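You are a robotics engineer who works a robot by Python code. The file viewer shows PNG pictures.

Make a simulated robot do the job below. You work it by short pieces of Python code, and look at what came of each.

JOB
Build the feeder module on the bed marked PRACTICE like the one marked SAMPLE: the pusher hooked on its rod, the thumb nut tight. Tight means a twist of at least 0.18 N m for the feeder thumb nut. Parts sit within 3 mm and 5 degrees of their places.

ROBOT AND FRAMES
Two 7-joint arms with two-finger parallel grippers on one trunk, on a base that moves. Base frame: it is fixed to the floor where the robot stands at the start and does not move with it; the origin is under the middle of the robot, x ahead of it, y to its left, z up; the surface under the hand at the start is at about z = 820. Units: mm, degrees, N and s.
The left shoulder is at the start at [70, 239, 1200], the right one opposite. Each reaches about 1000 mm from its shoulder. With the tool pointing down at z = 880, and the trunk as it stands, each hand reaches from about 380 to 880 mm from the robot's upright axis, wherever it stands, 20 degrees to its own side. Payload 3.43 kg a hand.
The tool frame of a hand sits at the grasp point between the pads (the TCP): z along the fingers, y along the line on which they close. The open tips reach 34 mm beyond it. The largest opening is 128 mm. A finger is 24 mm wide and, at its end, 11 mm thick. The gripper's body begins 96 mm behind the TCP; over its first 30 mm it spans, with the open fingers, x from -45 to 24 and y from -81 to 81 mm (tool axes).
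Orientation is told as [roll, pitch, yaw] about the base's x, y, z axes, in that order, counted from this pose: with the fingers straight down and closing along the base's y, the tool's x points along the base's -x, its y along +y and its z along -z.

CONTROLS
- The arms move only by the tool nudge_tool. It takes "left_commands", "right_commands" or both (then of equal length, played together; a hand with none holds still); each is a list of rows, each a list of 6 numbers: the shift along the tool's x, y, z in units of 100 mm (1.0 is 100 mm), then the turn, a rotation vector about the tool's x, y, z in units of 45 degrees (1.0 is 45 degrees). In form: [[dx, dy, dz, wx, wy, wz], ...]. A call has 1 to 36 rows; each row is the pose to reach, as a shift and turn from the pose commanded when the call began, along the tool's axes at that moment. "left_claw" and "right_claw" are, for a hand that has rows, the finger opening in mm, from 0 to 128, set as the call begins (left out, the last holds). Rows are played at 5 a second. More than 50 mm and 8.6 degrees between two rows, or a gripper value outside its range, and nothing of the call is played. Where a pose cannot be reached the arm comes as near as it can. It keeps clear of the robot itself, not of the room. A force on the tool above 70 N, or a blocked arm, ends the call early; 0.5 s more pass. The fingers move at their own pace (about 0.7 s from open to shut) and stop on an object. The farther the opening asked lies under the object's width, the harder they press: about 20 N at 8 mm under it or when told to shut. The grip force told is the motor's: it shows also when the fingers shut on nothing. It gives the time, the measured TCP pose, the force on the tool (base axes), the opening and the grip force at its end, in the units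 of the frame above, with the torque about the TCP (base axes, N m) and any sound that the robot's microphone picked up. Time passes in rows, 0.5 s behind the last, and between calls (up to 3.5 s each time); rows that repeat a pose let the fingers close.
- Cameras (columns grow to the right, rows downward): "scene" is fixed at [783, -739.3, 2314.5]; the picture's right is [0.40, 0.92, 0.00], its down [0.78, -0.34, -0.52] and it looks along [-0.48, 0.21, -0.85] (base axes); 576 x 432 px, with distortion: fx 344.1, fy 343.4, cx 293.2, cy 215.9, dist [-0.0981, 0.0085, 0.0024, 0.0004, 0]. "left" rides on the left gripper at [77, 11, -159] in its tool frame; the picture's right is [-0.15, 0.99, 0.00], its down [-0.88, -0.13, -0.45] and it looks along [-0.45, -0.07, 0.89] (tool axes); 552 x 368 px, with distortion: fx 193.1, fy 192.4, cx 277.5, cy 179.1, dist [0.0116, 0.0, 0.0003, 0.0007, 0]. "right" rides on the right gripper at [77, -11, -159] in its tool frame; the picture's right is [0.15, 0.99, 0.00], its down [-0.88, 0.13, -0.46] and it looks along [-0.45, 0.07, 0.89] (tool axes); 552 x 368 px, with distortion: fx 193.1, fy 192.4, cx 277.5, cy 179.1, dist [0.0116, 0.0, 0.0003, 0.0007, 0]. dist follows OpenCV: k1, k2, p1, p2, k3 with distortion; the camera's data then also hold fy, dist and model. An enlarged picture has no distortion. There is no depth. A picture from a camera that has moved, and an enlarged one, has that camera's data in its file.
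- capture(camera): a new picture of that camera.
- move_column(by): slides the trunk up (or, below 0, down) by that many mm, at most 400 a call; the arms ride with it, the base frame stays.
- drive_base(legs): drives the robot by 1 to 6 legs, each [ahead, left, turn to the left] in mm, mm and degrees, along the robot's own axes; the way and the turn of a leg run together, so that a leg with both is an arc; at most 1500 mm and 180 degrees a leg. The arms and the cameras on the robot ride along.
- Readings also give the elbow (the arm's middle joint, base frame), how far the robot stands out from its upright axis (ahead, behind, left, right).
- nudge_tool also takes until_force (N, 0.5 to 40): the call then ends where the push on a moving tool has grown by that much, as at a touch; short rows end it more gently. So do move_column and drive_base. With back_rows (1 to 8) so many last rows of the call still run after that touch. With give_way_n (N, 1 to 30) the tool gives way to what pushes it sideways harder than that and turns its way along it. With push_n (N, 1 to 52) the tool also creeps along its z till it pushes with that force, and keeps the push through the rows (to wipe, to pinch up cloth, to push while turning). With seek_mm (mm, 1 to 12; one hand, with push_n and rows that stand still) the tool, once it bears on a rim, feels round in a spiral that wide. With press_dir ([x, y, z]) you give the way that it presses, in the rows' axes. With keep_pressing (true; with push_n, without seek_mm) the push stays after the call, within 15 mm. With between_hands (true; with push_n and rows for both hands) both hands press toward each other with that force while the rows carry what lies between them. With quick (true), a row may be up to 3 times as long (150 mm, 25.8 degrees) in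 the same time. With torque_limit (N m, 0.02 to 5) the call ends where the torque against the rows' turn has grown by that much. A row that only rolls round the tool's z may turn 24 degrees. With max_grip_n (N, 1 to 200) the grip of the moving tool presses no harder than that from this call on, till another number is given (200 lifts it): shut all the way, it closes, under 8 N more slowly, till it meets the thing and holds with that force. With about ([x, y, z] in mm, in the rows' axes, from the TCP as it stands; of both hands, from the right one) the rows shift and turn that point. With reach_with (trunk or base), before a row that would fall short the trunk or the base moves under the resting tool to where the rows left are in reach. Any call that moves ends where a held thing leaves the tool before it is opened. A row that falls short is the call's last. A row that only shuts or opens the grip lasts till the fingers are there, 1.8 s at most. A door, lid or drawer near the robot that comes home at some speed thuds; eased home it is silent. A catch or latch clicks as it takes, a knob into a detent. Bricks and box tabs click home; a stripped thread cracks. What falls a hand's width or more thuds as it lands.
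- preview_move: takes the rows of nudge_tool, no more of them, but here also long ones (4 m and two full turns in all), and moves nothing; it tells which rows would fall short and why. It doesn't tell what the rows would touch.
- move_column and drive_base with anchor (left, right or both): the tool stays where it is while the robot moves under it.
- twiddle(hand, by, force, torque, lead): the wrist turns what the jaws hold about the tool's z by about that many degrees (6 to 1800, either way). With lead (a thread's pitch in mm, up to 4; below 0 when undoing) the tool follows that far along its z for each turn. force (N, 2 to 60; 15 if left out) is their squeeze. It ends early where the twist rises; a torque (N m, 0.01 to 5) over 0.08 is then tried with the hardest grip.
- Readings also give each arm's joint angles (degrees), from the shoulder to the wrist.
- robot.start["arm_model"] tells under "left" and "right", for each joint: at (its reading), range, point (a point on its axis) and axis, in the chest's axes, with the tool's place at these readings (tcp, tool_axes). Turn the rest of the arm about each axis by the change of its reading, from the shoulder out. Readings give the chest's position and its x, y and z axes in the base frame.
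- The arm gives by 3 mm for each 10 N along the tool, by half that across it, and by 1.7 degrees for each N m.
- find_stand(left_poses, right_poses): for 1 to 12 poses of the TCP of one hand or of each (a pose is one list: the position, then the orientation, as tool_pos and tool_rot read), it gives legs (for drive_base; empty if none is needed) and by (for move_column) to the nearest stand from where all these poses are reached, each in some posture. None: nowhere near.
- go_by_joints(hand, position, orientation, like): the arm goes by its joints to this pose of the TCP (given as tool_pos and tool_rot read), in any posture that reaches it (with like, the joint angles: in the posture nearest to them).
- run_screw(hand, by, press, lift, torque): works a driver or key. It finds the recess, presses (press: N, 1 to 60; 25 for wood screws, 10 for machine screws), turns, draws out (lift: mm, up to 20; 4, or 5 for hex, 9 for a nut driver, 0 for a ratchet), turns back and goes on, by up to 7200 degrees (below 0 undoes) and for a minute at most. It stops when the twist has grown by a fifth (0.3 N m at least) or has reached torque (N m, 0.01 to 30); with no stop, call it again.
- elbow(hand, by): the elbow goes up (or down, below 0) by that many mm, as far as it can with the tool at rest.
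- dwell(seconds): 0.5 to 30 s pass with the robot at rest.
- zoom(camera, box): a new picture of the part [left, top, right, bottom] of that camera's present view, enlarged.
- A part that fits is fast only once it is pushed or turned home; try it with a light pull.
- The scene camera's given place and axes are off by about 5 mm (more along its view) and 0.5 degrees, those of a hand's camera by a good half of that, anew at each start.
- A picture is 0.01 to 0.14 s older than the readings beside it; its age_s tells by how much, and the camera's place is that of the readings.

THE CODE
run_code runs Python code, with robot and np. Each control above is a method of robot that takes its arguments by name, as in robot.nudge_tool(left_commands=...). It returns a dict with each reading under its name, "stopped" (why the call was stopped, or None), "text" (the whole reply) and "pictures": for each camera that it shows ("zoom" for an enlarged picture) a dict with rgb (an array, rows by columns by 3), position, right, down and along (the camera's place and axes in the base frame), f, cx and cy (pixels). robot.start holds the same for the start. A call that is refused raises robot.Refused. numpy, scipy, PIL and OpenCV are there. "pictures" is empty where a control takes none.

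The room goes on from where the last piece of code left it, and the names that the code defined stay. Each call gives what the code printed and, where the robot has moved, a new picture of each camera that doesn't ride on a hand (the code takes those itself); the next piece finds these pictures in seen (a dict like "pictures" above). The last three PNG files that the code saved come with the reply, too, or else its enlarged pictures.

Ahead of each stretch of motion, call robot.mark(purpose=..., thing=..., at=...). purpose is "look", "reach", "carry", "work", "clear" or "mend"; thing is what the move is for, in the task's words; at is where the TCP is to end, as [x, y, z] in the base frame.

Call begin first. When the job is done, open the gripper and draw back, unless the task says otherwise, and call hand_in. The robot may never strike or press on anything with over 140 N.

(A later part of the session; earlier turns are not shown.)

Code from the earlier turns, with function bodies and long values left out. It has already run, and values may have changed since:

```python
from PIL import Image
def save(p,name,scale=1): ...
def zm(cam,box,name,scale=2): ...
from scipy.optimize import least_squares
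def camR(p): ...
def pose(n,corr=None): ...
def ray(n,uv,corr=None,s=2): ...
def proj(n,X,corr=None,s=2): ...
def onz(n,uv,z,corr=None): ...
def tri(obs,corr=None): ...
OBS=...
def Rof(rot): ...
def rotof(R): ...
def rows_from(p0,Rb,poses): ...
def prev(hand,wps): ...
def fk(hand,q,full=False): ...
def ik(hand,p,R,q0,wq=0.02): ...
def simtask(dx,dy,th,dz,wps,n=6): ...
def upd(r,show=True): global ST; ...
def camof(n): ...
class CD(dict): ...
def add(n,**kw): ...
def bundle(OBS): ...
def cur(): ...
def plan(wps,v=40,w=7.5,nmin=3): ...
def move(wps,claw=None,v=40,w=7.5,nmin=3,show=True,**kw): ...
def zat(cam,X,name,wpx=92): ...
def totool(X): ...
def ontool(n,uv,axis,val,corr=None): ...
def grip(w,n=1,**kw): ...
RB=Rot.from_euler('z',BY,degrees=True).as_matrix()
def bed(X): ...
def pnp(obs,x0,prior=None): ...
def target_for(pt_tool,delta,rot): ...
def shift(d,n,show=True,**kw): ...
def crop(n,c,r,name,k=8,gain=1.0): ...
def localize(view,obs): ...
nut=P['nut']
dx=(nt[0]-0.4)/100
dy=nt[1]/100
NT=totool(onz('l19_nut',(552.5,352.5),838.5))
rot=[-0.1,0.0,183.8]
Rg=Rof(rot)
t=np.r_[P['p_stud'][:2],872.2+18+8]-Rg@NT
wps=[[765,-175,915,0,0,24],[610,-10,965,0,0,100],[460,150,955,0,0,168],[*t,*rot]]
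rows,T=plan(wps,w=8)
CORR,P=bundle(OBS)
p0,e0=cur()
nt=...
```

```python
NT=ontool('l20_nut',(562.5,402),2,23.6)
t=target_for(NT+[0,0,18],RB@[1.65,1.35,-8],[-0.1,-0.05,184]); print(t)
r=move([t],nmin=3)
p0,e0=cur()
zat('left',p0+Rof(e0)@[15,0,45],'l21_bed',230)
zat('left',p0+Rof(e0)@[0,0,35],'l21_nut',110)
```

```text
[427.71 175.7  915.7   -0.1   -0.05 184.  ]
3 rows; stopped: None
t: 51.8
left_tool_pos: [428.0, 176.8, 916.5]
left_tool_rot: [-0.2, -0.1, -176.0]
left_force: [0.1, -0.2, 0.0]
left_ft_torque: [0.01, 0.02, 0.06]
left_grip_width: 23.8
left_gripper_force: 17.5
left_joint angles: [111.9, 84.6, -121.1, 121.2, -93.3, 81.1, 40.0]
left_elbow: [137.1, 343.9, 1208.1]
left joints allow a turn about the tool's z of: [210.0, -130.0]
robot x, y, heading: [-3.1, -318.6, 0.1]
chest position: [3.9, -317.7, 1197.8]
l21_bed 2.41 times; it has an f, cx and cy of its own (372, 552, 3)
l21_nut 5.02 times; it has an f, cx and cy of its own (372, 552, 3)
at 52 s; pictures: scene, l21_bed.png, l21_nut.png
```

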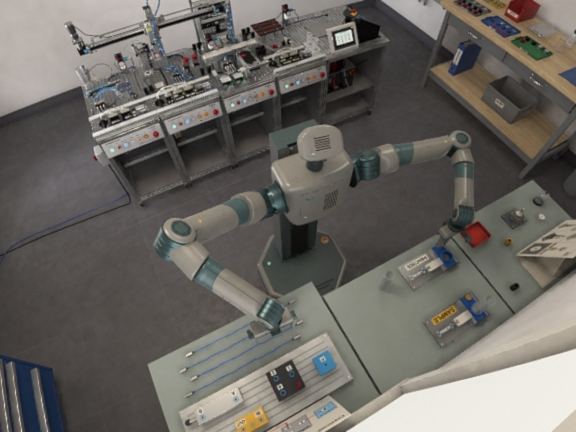

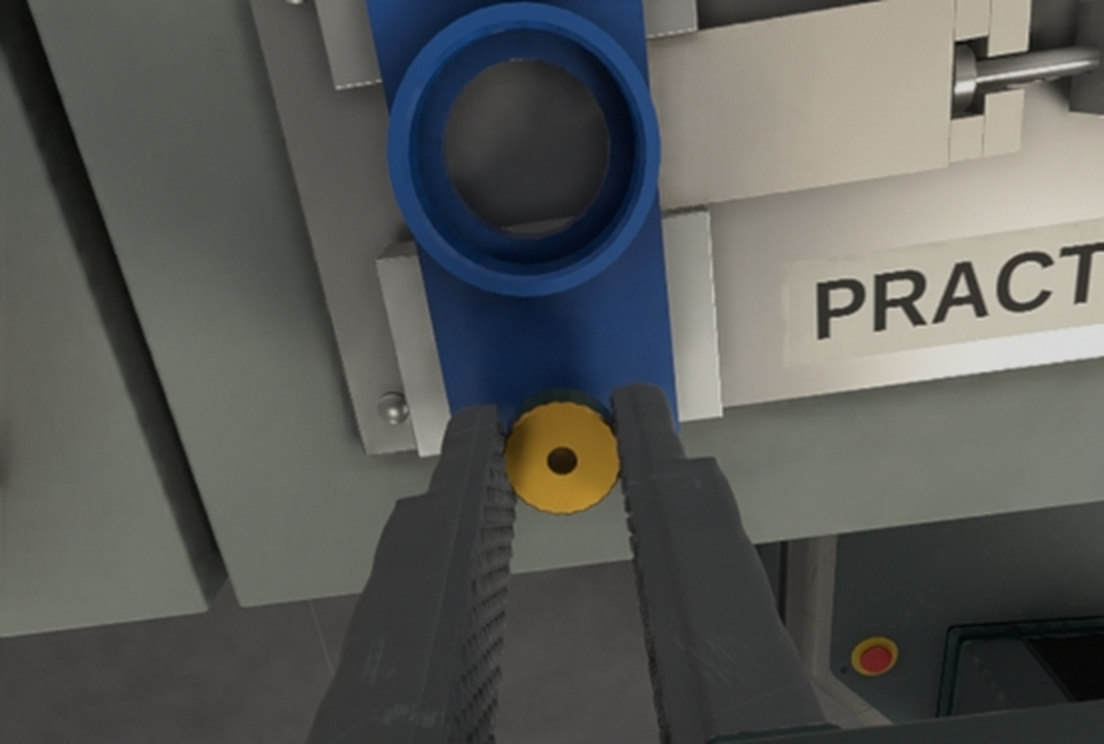

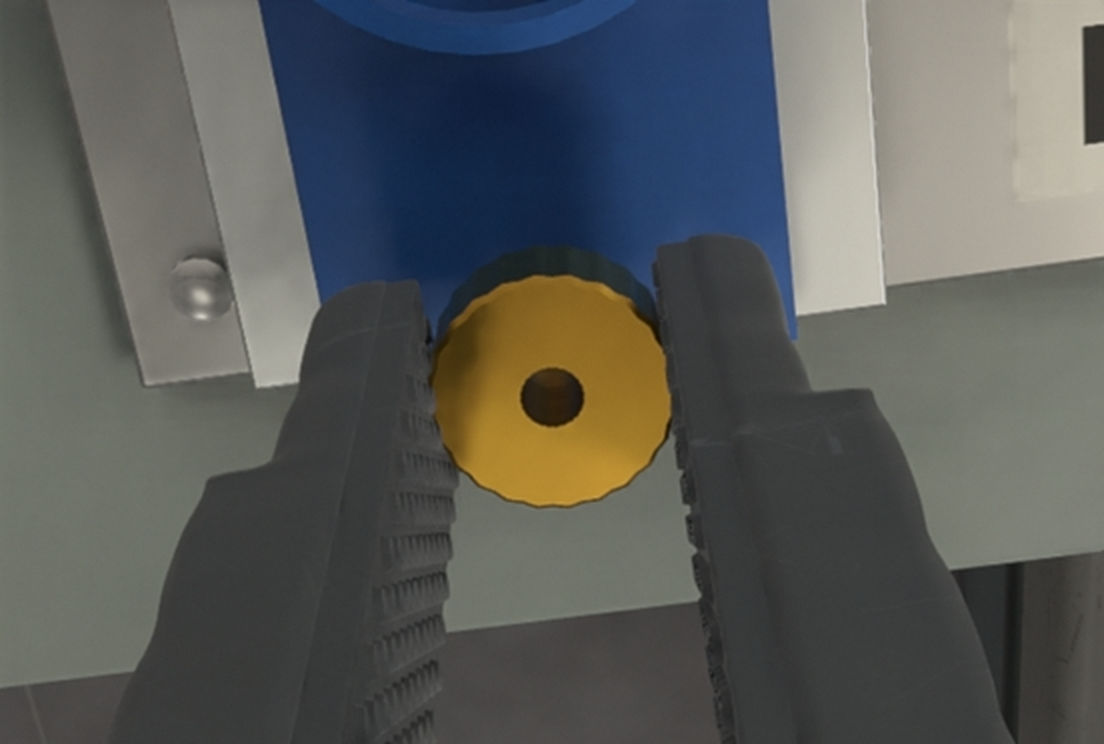

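```python
localize('l21',[('l21_nut','p_A1',(886,303)),('l21_nut','p_A4',(256,388)),('l21_bed','p_A2',(708,211)),('l21_bed','p_A3',(376,261)),('l21_bed','p_B1',(696,31)),('l21_bed','p_B4',(334,89))])
p0,e0=cur(); nt=ontool('l21_nut',(552.5,397),2,23.6); nb=p0+Rof(e0)@(nt+[0,0,18]); print(nt,bed(nb),bed(P['p_stud']))
d=P['p_stud']-nb; print(d)
if np.linalg.norm(d[:2])<1.0:
    rows=rows_from(p0,Rof(e0),[(p0+np.r_[d[:2],-z],Rof(e0)) for z in (0.7,2,4,6,8,10,12,14,16,18)])
    r=upd(robot.nudge_tool(left_commands=rows,until_force=4))
    p0,e0=cur()
    zat('left',p0+Rof(e0)@[15,0,45],'l22_bed',230)
    zat('left',p0+Rof(e0)@[0,0,35],'l22_nut',110)
```

```text
view [ 0.98  0.43  0.45 -0.04  0.04  0.1 ] 1.4068464143066421
[ 0.97  1.32 23.6 ] [-57.15  59.66 874.89] [-57.31  59.3  871.93]
[-0.14 -0.37 -2.96]
t: 54.1
left_tool_pos: [428.8, 175.4, 903.5]
left_tool_rot: [-0.2, 0.0, -176.0]
left_force: [1.0, -0.3, 0.9]
left_ft_torque: [0.03, -0.08, -0.01]
left_grip_width: 23.8
left_gripper_force: 17.9
left_joint angles: [110.3, 84.3, -121.6, 121.0, -94.4, 79.2, 40.3]
left_elbow: [140.9, 342.0, 1206.5]
left joints allow a turn about the tool's z of: [210.0, -130.0]
robot x, y, heading: [-3.1, -318.6, 0.1]
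chest position: [4.1, -317.8, 1197.8]
stopped in row 9 (left hand): the force on the tool changed by as much as was asked; the commanded pose now lies on the row's line, as far along as the tool got
l22_bed 2.41 times; it has an f, cx and cy of its own (372, 552, 3)
l22_nut 5.03 times; it has an f, cx and cy of its own (372, 552, 3)
at 54 s; pictures: scene, l22_bed.png, l22_nut.png
```

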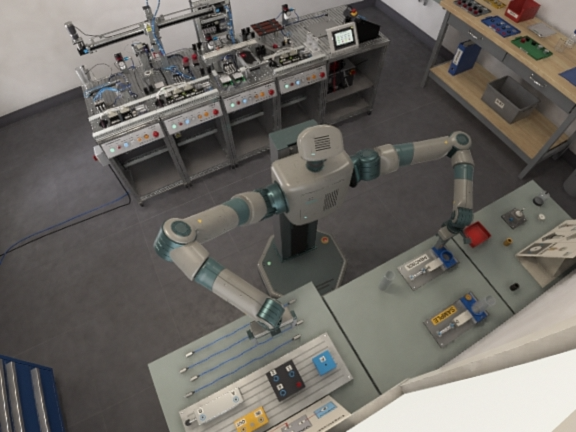

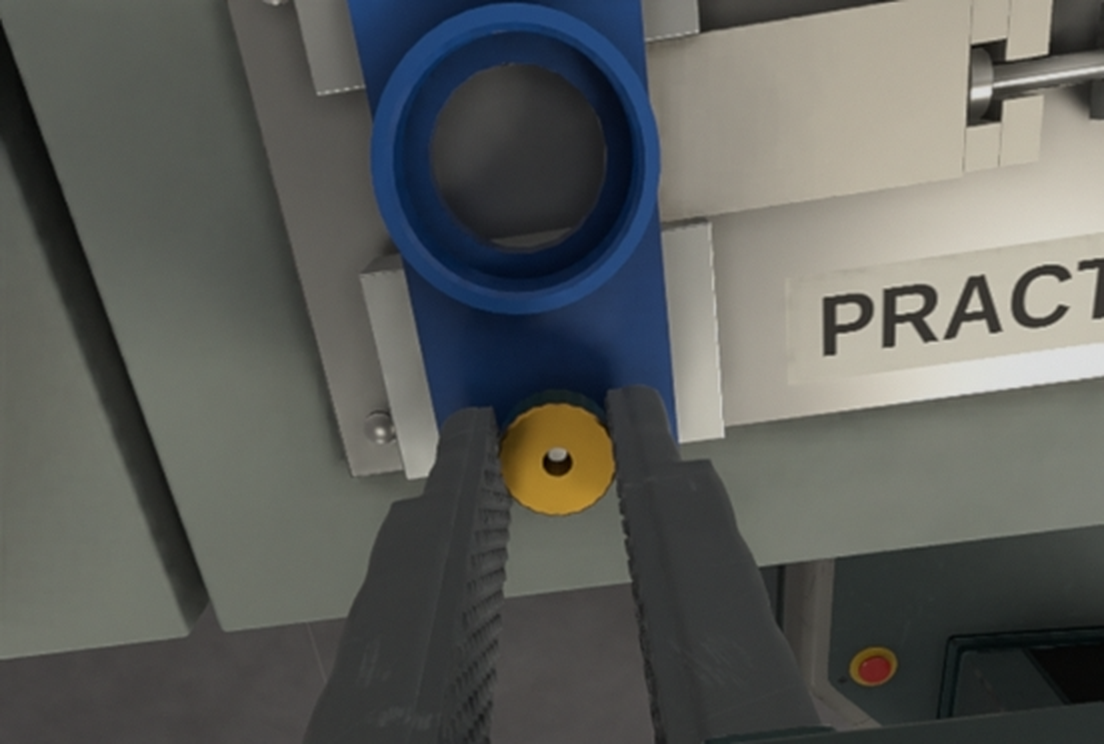

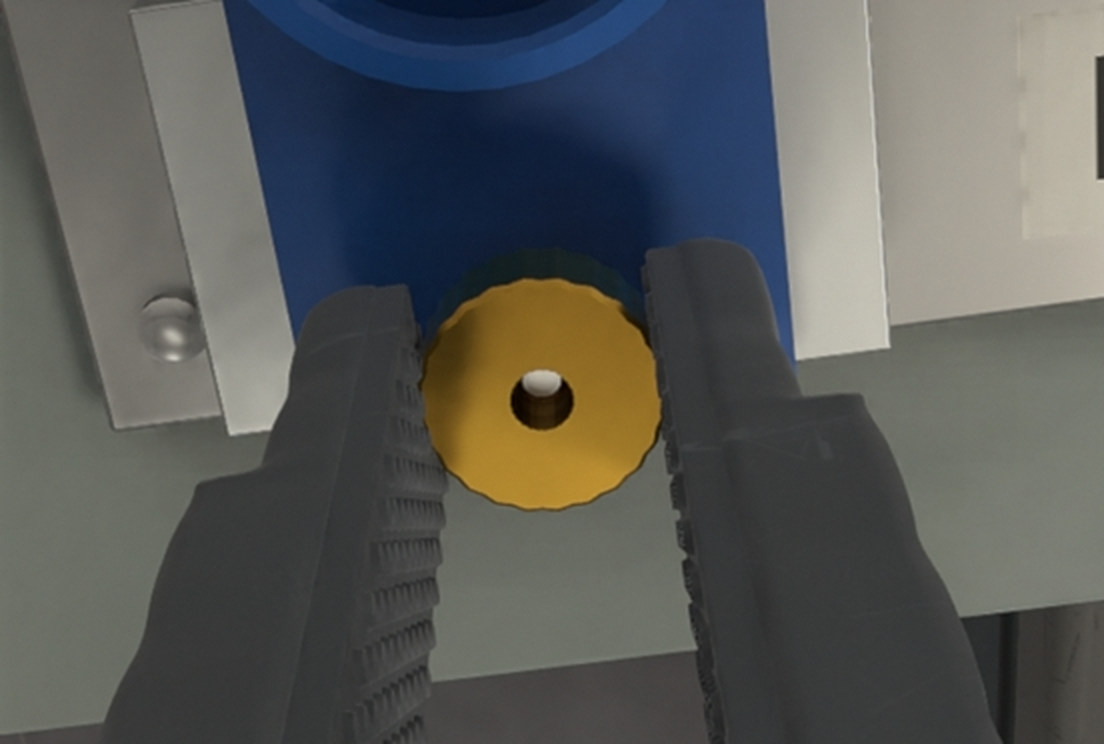

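```python
localize('l22',[('l22_nut','p_A1',(889,347)),('l22_nut','p_A4',(230,436)),('l22_bed','p_A2',(710,222)),('l22_nut','p_A3',(132,12)),('l22_bed','p_B1',(698,33)),('l22_bed','p_B4',(316,95))])
def nut_z(n,uv):
    o,d=ray(n,uv); s=(P['p_stud'][:2]-o[:2])@d[:2]/(d[:2]@d[:2]); return o+s*d
print('nut top',nut_z('l22_nut',(542.5,400)))
robot.mark(purpose="work",thing="feeder thumb nut",at=[428.8,175.4,898])
r=upd(robot.twiddle(hand="left",by=360,force=15,torque=0.27,lead=1.0)); print(r['stopped'])
p0,e0=cur()
zat('left',p0+Rof(e0)@[15,0,45],'l23_bed',230)
zat('left',p0+Rof(e0)@[0,0,35],'l23_nut',110)
```

```text
view [ 0.95  0.56 -0.08 -0.03  0.02  0.17] 2.2530955904716166
nut top [428.84 175.34 878.86]
t: 67.6
left_tool_pos: [429.4, 177.0, 902.5]
left_tool_rot: [-0.4, -0.1, 4.1]
left_force: [-0.1, 0.7, 0.5]
left_mean force: [0.51, -0.01, 0.01]
left_ft_torque: [0.0, 0.01, 0.04]
left_grip_width: 37.7
left_gripper_force: 0.1
left_joint angles: [73.1, 85.2, -81.6, 120.7, -95.5, 83.0, -140.4]
left_elbow: [136.2, 343.1, 1184.0]
robot x, y, heading: [-3.1, -318.6, 0.1]
chest position: [3.7, -318.7, 1196.3]
fingers rolled: 360.0
strokes: 3
None
l23_bed 2.41 times; it has an f, cx and cy of its own (372, 552, 3)
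l23_nut 5.02 times; it has an f, cx and cy of its own (372, 552, 3)
at 68 s; pictures: scene, l23_bed.png, l23_nut.png
```

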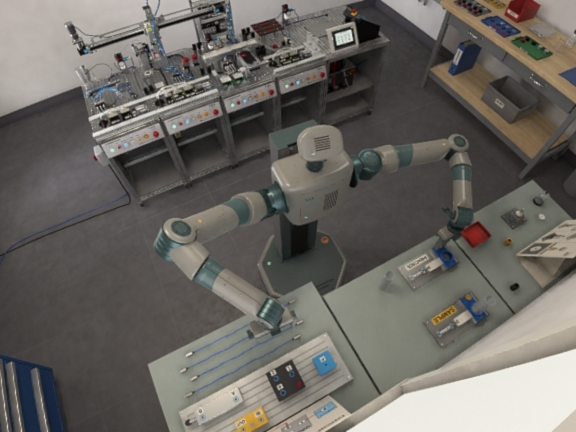

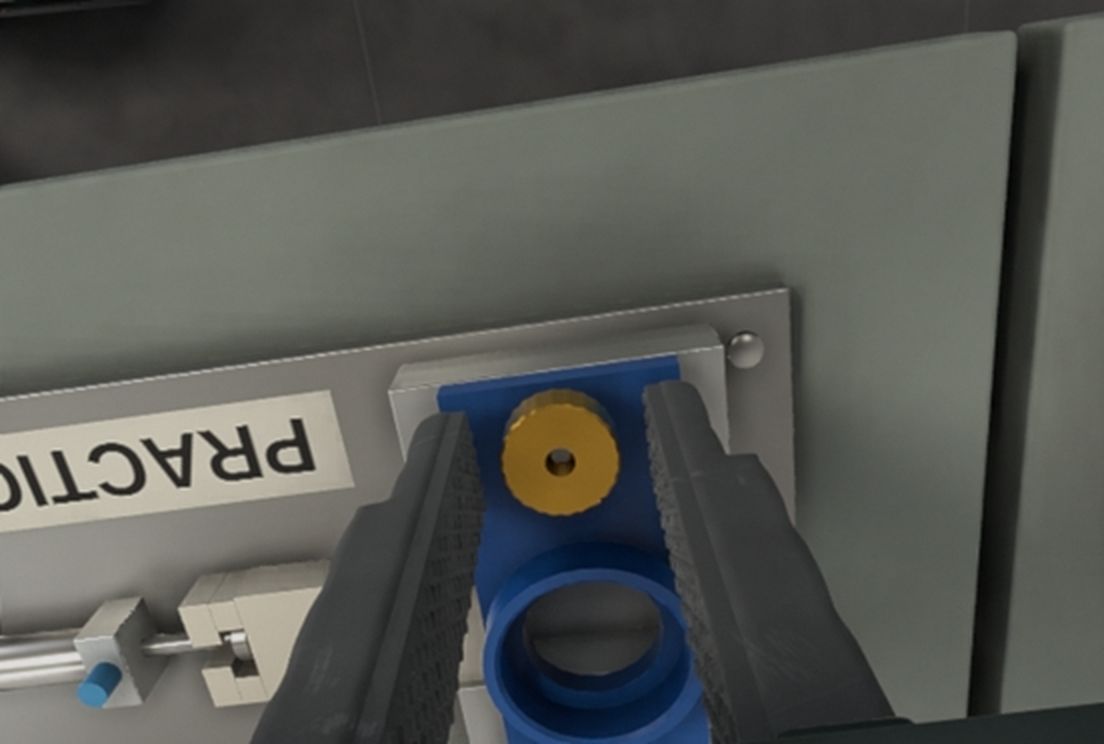

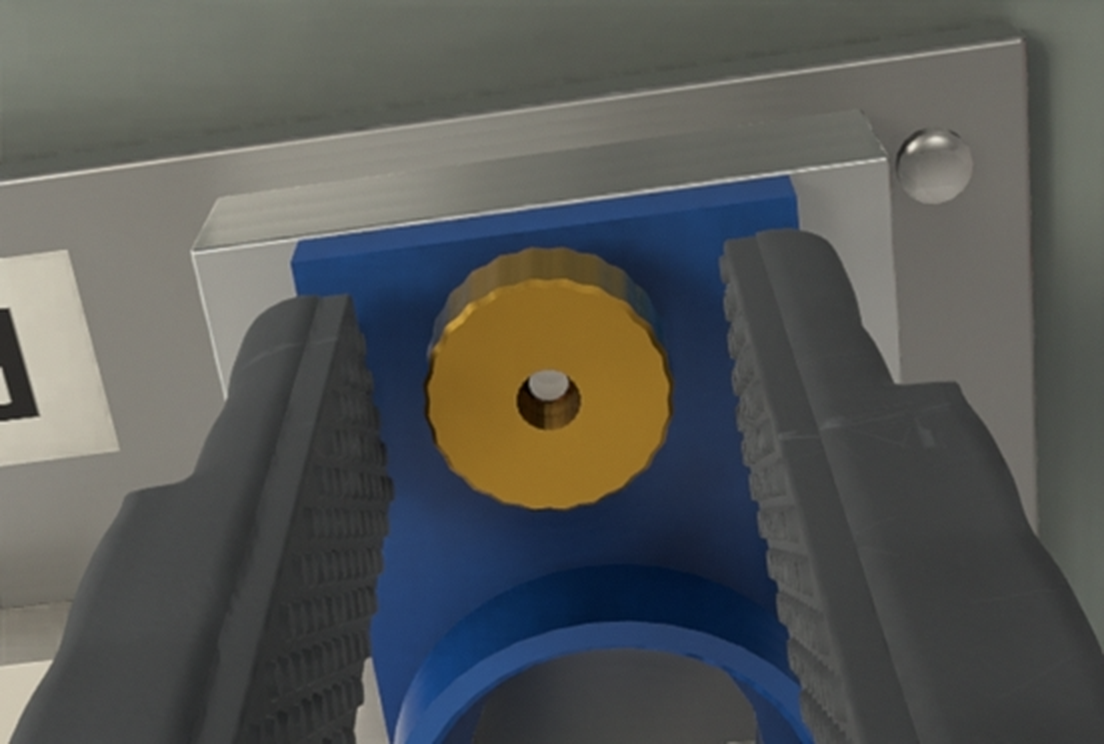

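```python
a=Image.open('l22_nut.png').crop((502,360,582,440)).resize((560,560),Image.BICUBIC); b=Image.open('l23_nut.png').crop((508,360,588,440)).resize((560,560),Image.BICUBIC)
Image.fromarray(np.hstack([a,b])).save('c.png')
for n,u in (('l22_nut',542),('l23_nut',548)):
    im=np.array(Image.open(n+'.png')).astype(float)[362:438,u-3:u+4].mean(1)
    B=im[:,2]; th=(B.max()+np.median(B))/2; idx=np.where(B>th)[0]
    f=lambda i,j:i+(th-B[i])/(B[j]-B[i])*(j-i)
    print(n,f(idx[-1],idx[-1]+1)-f(idx[0],idx[0]-1))
localize('l23',[('l23_nut','p_A1',(192,251)),('l23_nut','p_A4',(887,159)),('l23_nut','p_lab4',(67,250)),('l23_nut','p_lab3',(118,450)),('l23_bed','p_B1',(458,688)),('l23_bed','p_blue2',(93,694))])
print(nut_z('l23_nut',(548.5,400)))
print('px per mm',proj('l23_nut',P['p_stud'])-proj('l23_nut',P['p_stud']+[0,0,1]))
for uv in [(350,295),(300,297),(270,305),(252,325),(724,241),(760,232),(800,231),(825,245)]: print(ontool('l23_nut',uv,2,34))
```

```text
l22_nut 17.837867057264422
l23_nut 29.306640625
view [-0.56  0.31  0.41 -0.01 -0.04  0.03] 2.0487446837702805
[428.84 175.34 877.52]
px per mm [ 0.02 -3.62]
[ 11.79 -20.83  34.  ]
[ 12.34 -26.06  34.  ]
[ 11.93 -29.36  34.  ]
[ 10.02 -31.71  34.  ]
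[11.94 18.55 34.  ]
[12.36 22.31 34.  ]
[11.87 26.4  34.  ]
[ 9.99 28.83 34.  ]
at 68 s; pictures: c.png
```

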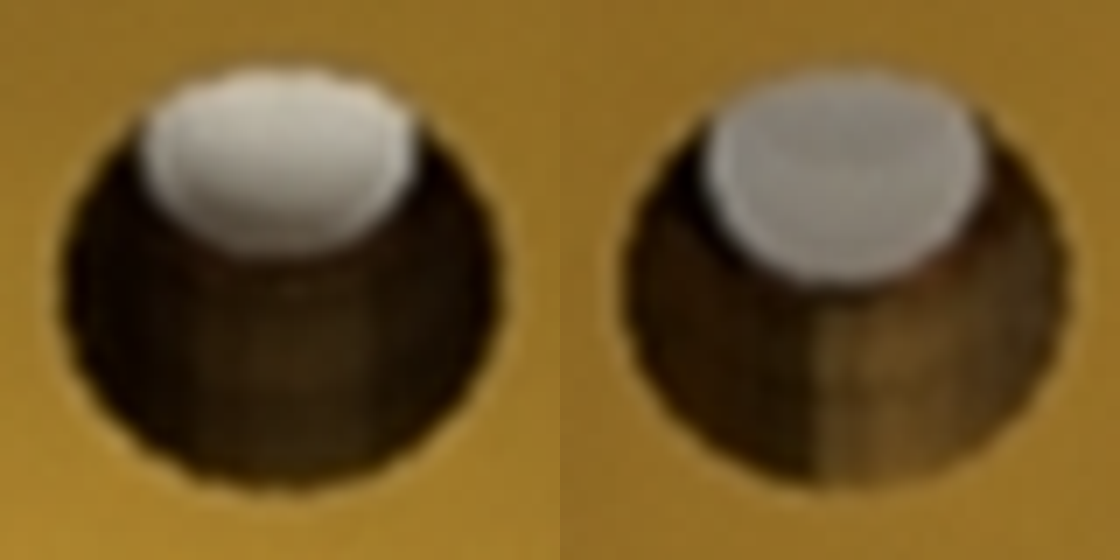

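```python
import cv2
def fitcircle(obs,x0):
    def f(x): return np.array([np.linalg.norm(onz(n,uv,x[2])[:2]-x[:2])-x[3] for n,uv in obs])
    s=least_squares(f,np.array(x0,float)); return s.x,np.abs(s.fun).max()
obs=[('l22_nut',(465,91)),('l22_bed',(372,150)),('l22_bed',(660,160)),('l22_bed',(515,3)),('l22_bed',(522,314)),('l23_nut',(622,621)),('l23_bed',(484,665)),('l23_bed',(597,568)),('l16_hold',(565,303)),('l16_hold',(417,432)),('l16_hold',(567,573))]
x,e=fitcircle(obs,[486,179,869,28]); print(x,e,bed(x[:3]),np.linalg.norm(x[:2]-P['p_stud'][:2])-x[3]); COL=x
o,_=pose('l23_nut'); o2,_=pose('l23_nut',CD({'Ml':CORR['Ml']})); p0,e0=cur(); tcp_true=p0+o-o2; print('tcp',tcp_true,'tip',tcp_true+Rof(e0)@[0,0,34],P['p_stud'])
```

```text
[487.15 179.36 870.57  27.85] 0.6753543038694403 [  1.14  59.42 870.57] 30.60362479081134
tcp [429.82 176.41 902.28] tip [429.9  176.17 868.28] [428.83 175.32 871.93]
at 68 s; pictures: none, as the robot has not moved
```

```python
def roll_rows(deg,first=(0,0,0),vmax=23.5):
    n=3
    while True:
        i=np.arange(n); sp=np.minimum(1,np.minimum((i+1)/3,(n-i)/2.5))
        if sp.sum()*vmax>=abs(deg): break
        n+=1
    a=np.cumsum(sp)/sp.sum()*deg
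    return [[first[0]/100,first[1]/100,first[2]/100,0,0,float(x)/45] for x in a]
def brief(r): print({k:r.get(k) for k in ('t','stopped','left_tool_pos','left_tool_rot','left_force','left_ft_torque','left_grip_width','left_gripper_force')},r['left_joint angles'][6],[l for l in r['text'].split('\n') if 'sound' in l.lower() or 'heard' in l.lower()])
p0,e0=cur(); d=np.array([-0.9,-0.85,0])@Rof(e0)
r=upd(robot.nudge_tool(left_commands=roll_rows(-290,d),left_claw=31),False); brief(r)
p0,e0=cur(); zat('left',p0+Rof(e0)@[0,0,35],'l24_nut',110)
r=upd(robot.nudge_tool(left_commands=[[0]*6]+roll_rows(305),left_claw=18,torque_limit=0.12),False); brief(r)
p0,e0=cur(); zat('left',p0+Rof(e0)@[0,0,35],'l25_nut',110)
```

```text
{'t': 71.3, 'stopped': None, 'left_tool_pos': [426.6, 174.4, 904.0], 'left_tool_rot': [0.2, -0.3, -65.6], 'left_force': [0.2, 0.1, 1.3], 'left_ft_torque': [-0.02, 0.01, 0.0], 'left_grip_width': 30.5, 'left_gripper_force': 0.0} 150.3 []
l24_nut 5.02 times; it has an f, cx and cy of its own (372, 552, 3)
{'t': 75.3, 'stopped': None, 'left_tool_pos': [429.1, 175.7, 902.6], 'left_tool_rot': [-0.2, -0.1, -10.8], 'left_force': [1.8, 0.3, -1.7], 'left_ft_torque': [0.03, -0.04, 0.03], 'left_grip_width': 25.3, 'left_gripper_force': 15.0} -155.2 []
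l25_nut 5.01 times; it has an f, cx and cy of its own (372, 552, 3)
at 75 s; pictures: scene, l24_nut.png, l25_nut.png
```

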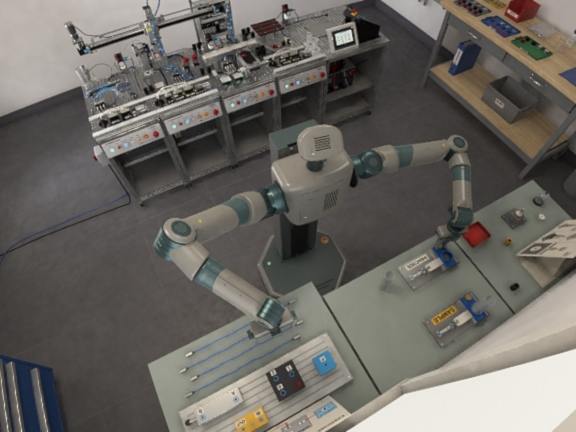

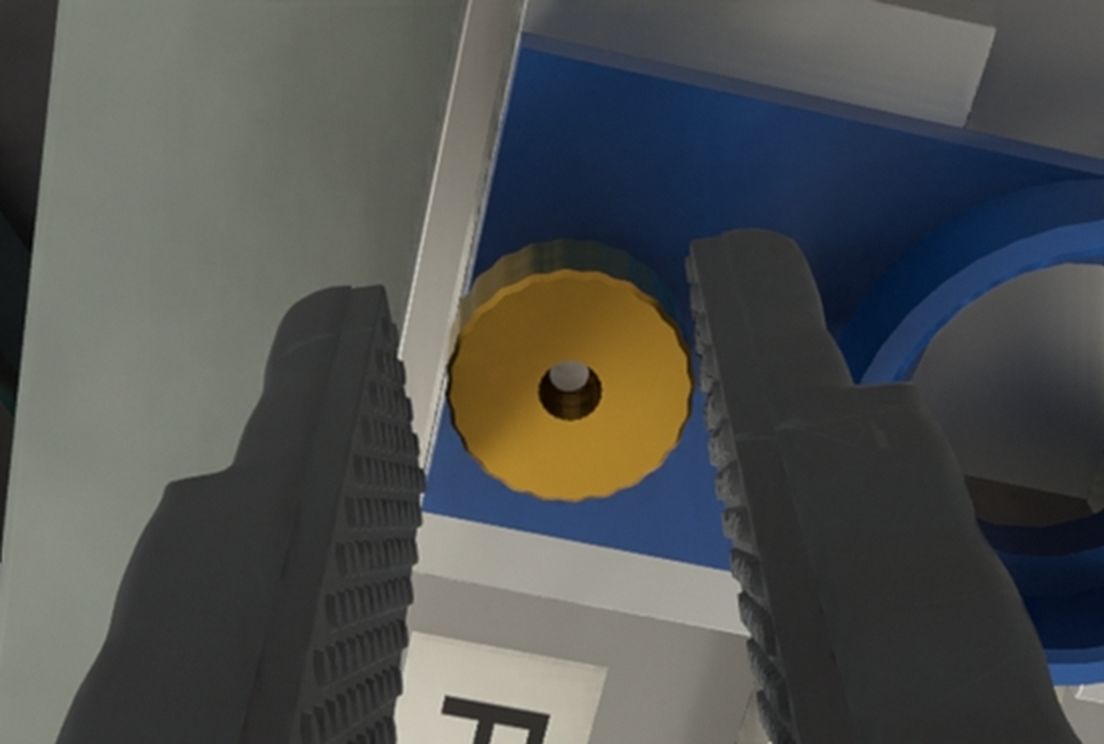

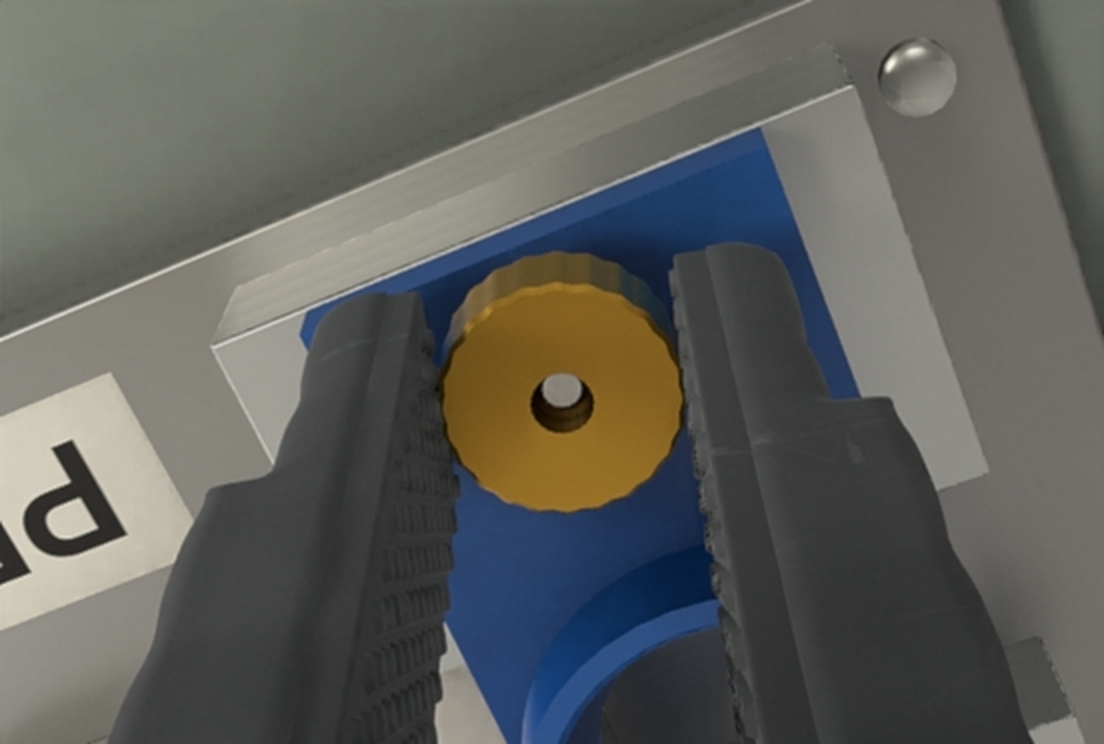

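```python
for k in range(3):
    p0,e0=cur(); d=np.array([0.5,0.3,-1.4] if k==0 else [0,0,-0.85])@Rof(e0)
    r=upd(robot.nudge_tool(left_commands=roll_rows(-305,d),left_claw=31),False); brief(r)
    if r['stopped']: break
    r=upd(robot.nudge_tool(left_commands=[[0]*6]+roll_rows(305),left_claw=19,torque_limit=0.12),False); brief(r)
    p0,e0=cur(); zat('left',p0+Rof(e0)@[0,0,35],f'l{26+k}_nut',110)
    if r['stopped'] or abs(r['left_ft_torque'][2])>0.09: break
```

```text
{'t': 78.9, 'stopped': None, 'left_tool_pos': [428.4, 176.6, 901.5], 'left_tool_rot': [-0.1, -0.4, -65.8], 'left_force': [0.6, 0.5, -0.2], 'left_ft_torque': [0.01, 0.01, 0.0], 'left_grip_width': 31.0, 'left_gripper_force': 0.1} 149.7 []
{'t': 83.2, 'stopped': None, 'left_tool_pos': [428.0, 176.5, 901.0], 'left_tool_rot': [-0.2, 0.1, -10.9], 'left_force': [-2.4, 1.7, 0.4], 'left_ft_torque': [0.1, 0.11, -0.04], 'left_grip_width': 23.8, 'left_gripper_force': 11.6} -155.3 []
l26_nut 5.02 times; it has an f, cx and cy of its own (372, 552, 3)
{'t': 86.8, 'stopped': None, 'left_tool_pos': [428.0, 176.2, 901.7], 'left_tool_rot': [0.1, -0.3, -65.8], 'left_force': [0.4, 0.3, 0.2], 'left_ft_torque': [0.0, 0.01, 0.01], 'left_grip_width': 30.5, 'left_gripper_force': 0.1} 150.0 []
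{'t': 90.9, 'stopped': None, 'left_tool_pos': [429.0, 176.4, 898.8], 'left_tool_rot': [0.0, -0.2, -11.0], 'left_force': [2.8, 1.7, 0.0], 'left_ft_torque': [0.03, 0.0, 0.03], 'left_grip_width': 24.5, 'left_gripper_force': 11.9} -155.1 []
l27_nut 5.02 times; it has an f, cx and cy of its own (372, 552, 3)
{'t': 94.4, 'stopped': None, 'left_tool_pos': [428.1, 174.7, 899.4], 'left_tool_rot': [0.2, -0.2, -65.8], 'left_force': [0.0, -0.2, -1.0], 'left_ft_torque': [-0.01, -0.01, -0.02], 'left_grip_width': 30.7, 'left_gripper_force': 0.1} 150.0 []
{'t': 97.8, 'stopped': 'stopped in row 13 (left hand): the torque grew by the amount asked; the commanded pose is now the measured one', 'left_tool_pos': [428.2, 174.6, 899.1], 'left_tool_rot': [0.0, 0.2, 73.3], 'left_force': [1.0, 0.1, -0.5], 'left_ft_torque': [0.0, 0.0, -0.12], 'left_grip_width': 23.8, 'left_gripper_force': 12.9} -71.1 []
l28_nut 5.03 times; it has an f, cx and cy of its own (372, 552, 3)
at 98 s; pictures: scene, l26_nut.png, l27_nut.png, l28_nut.png
```

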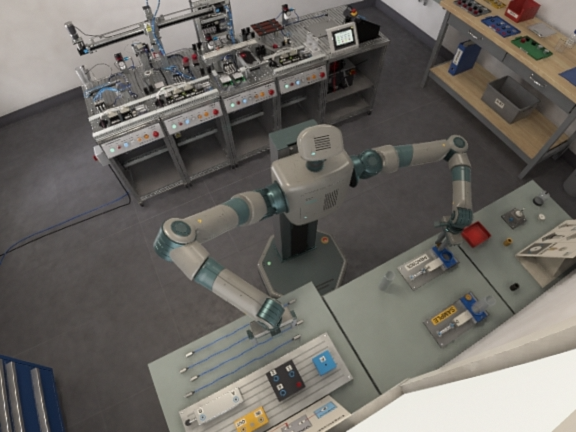

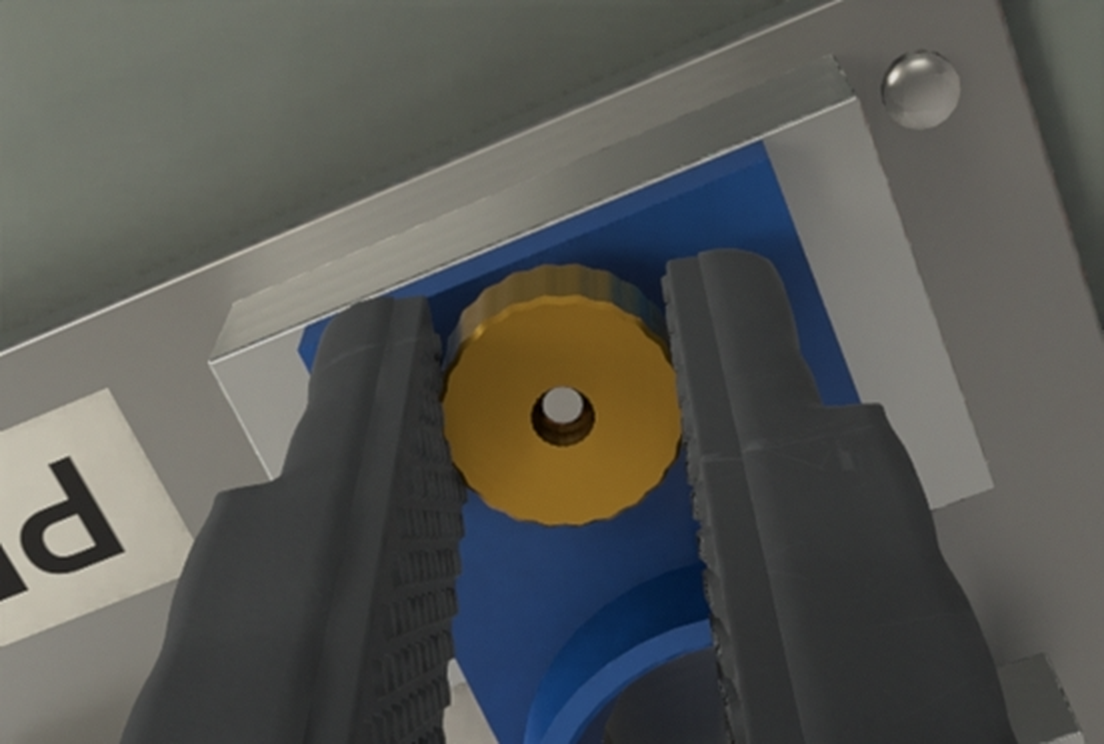

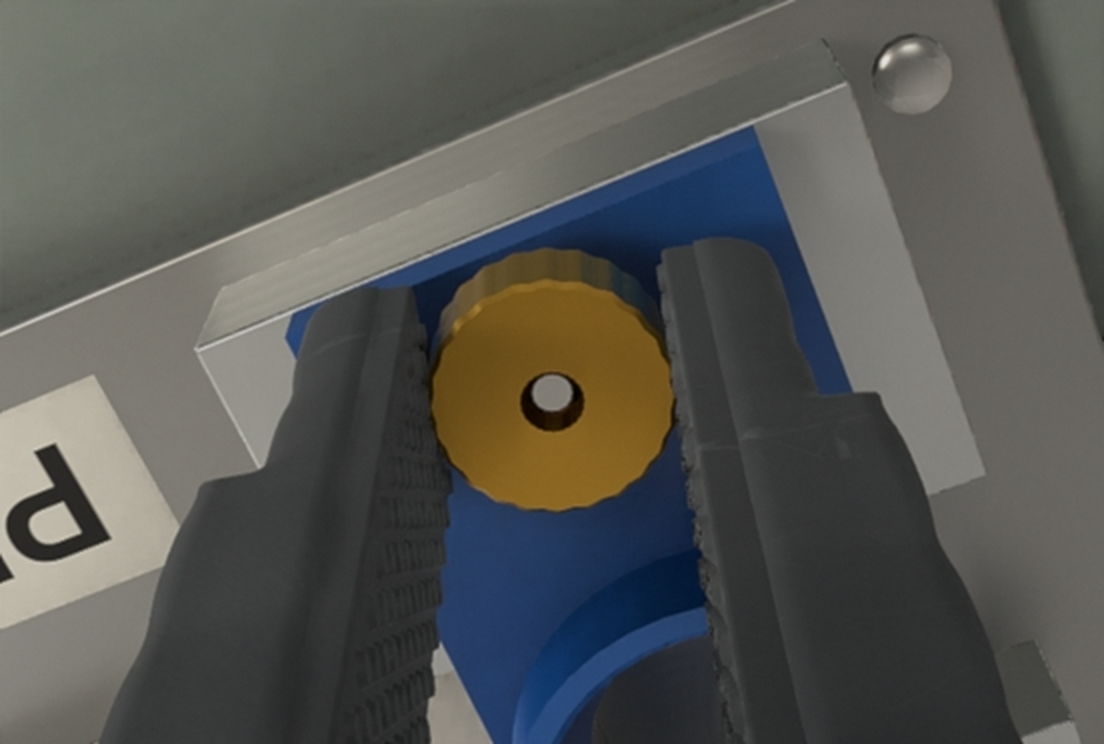

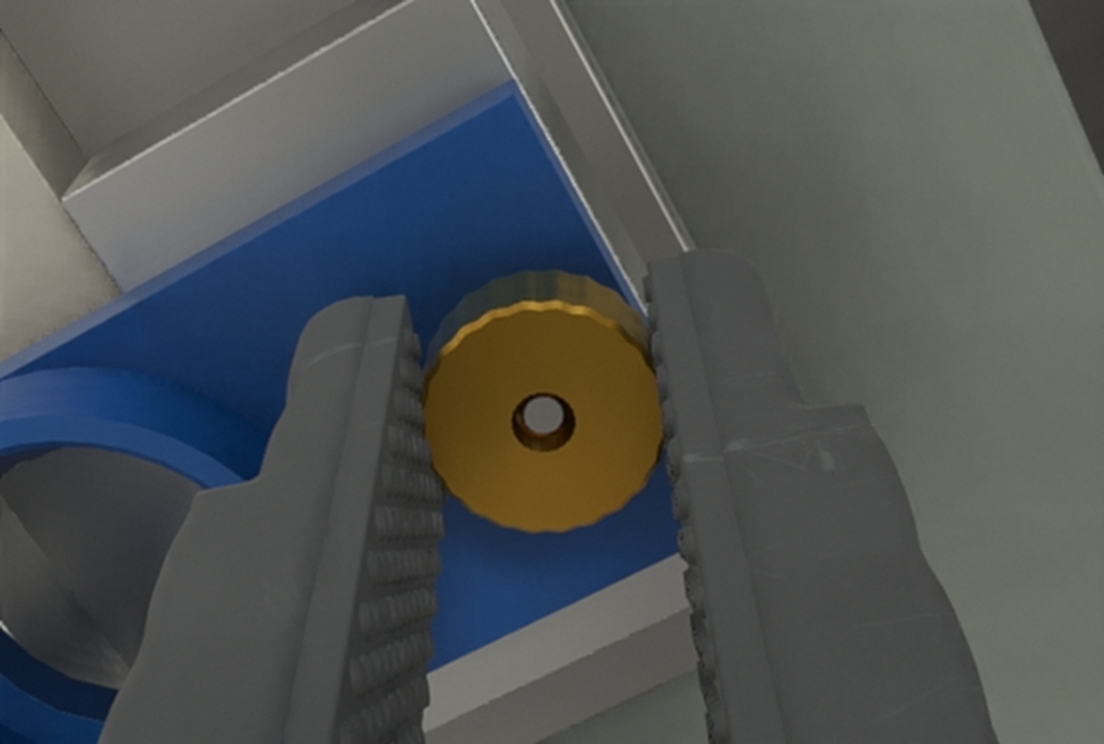

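```python
rows=[[0]*6]+[[0,0,0,0,0,a/45] for a in np.arange(3,46,3).tolist()]
r=upd(robot.nudge_tool(left_commands=rows,left_claw=13,torque_limit=0.16))
p0,e0=cur(); zat('left',p0+Rof(e0)@[0,0,35],'l29_nut',110)
```

```text
t: 98.9
left_tool_pos: [428.2, 174.5, 899.1]
left_tool_rot: [-0.1, 0.3, 72.7]
left_force: [1.1, -1.2, -0.1]
left_ft_torque: [0.01, -0.04, -0.22]
left_grip_width: 23.4
left_gripper_force: 19.6
left_joint angles: [61.7, 84.9, -70.3, 120.7, -96.2, 83.6, -71.9]
left_elbow: [134.1, 345.0, 1175.3]
left joints allow a turn about the tool's z of: [100.0, -240.0]
robot x, y, heading: [-3.1, -318.6, 0.1]
chest position: [2.9, -318.9, 1199.4]
stopped in row 3 (left hand): the torque grew by the amount asked; the commanded pose is now the measured one
l29_nut 5.02 times; it has an f, cx and cy of its own (372, 552, 3)
at 99 s; pictures: scene, l29_nut.png
```

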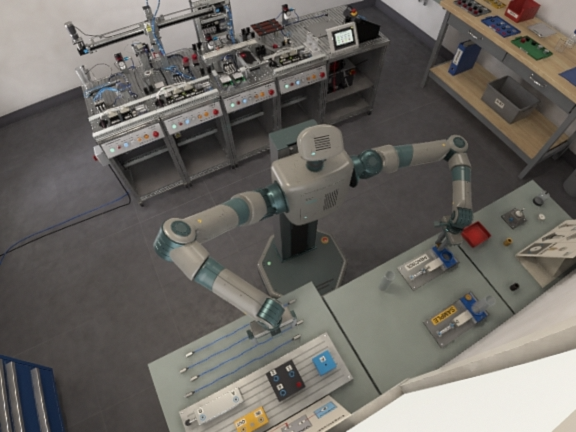

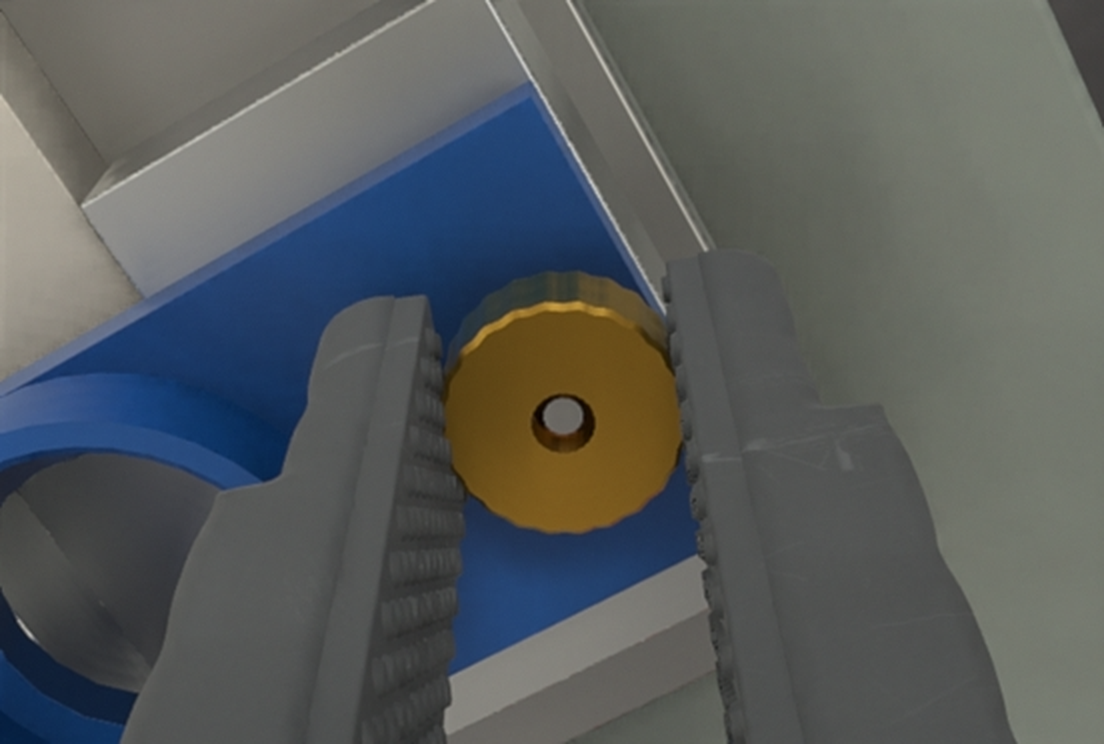

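```python
rows=[[0,0,0,0,0,a/45] for a in np.arange(1,11,1.0).tolist()]
r=upd(robot.nudge_tool(left_commands=rows,torque_limit=0.10))
p0,e0=cur(); zat('left',p0+Rof(e0)@[0,0,35],'l30_nut',110)
```

```text
t: 99.8
left_tool_pos: [428.2, 174.7, 899.1]
left_tool_rot: [-0.1, 0.5, 72.2]
left_force: [2.2, -0.4, 0.3]
left_ft_torque: [-0.01, 0.0, -0.16]
left_grip_width: 23.4
left_gripper_force: 19.7
left_joint angles: [61.6, 84.9, -70.2, 120.6, -96.1, 83.6, -72.4]
left_elbow: [134.1, 345.0, 1175.3]
left joints allow a turn about the tool's z of: [100.0, -240.0]
robot x, y, heading: [-3.1, -318.6, 0.1]
chest position: [2.9, -318.8, 1199.4]
stopped in row 3 (left hand): the torque grew by the amount asked; the commanded pose is now the measured one
l30_nut 5.02 times; it has an f, cx and cy of its own (372, 552, 3)
at 100 s; pictures: scene, l30_nut.png
```

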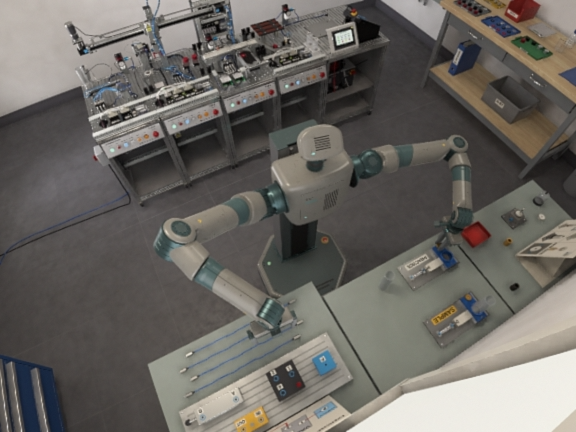

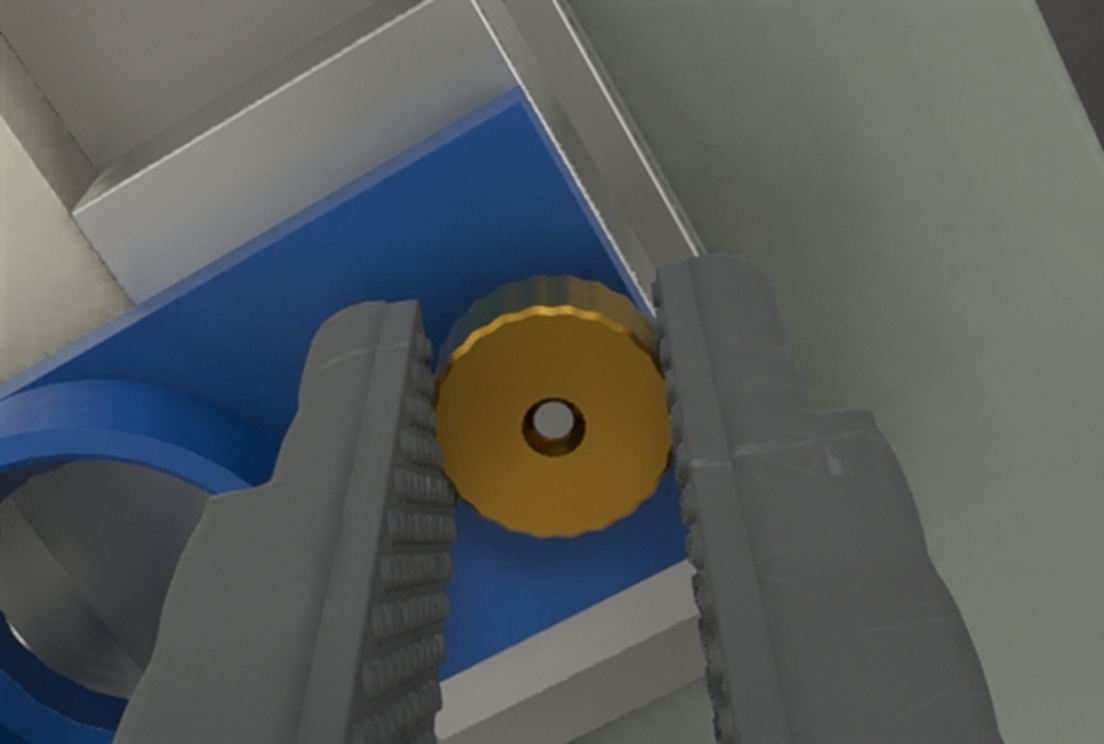

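```python
rows=[[0,0,0,0,0,a/45] for a in (0.75,1.5,2.25,3.0)]
r=upd(robot.nudge_tool(left_commands=rows,torque_limit=0.28))
p0,e0=cur(); zat('left',p0+Rof(e0)@[0,0,35],'l31_nut',110)
print(robot.capture(camera='left')['text'])
```

```text
t: 101.0
left_tool_pos: [428.2, 174.8, 899.1]
left_tool_rot: [-0.2, 0.6, 71.0]
left_force: [2.4, -0.1, 0.2]
left_ft_torque: [0.03, -0.06, -0.12]
left_grip_width: 23.4
left_gripper_force: 19.6
left_joint angles: [61.5, 84.9, -70.1, 120.6, -96.1, 83.5, -73.6]
left_elbow: [134.1, 345.0, 1175.3]
left joints allow a turn about the tool's z of: [90.0, -240.0]
robot x, y, heading: [-3.1, -318.6, 0.1]
chest position: [2.9, -318.8, 1199.4]
stopped in row 4 (left hand): the torque grew by the amount asked; the commanded pose is now the measured one
l31_nut 5.02 times; it has an f, cx and cy of its own (372, 552, 3)
taken
at 101 s; pictures: scene, l31_nut.png
```

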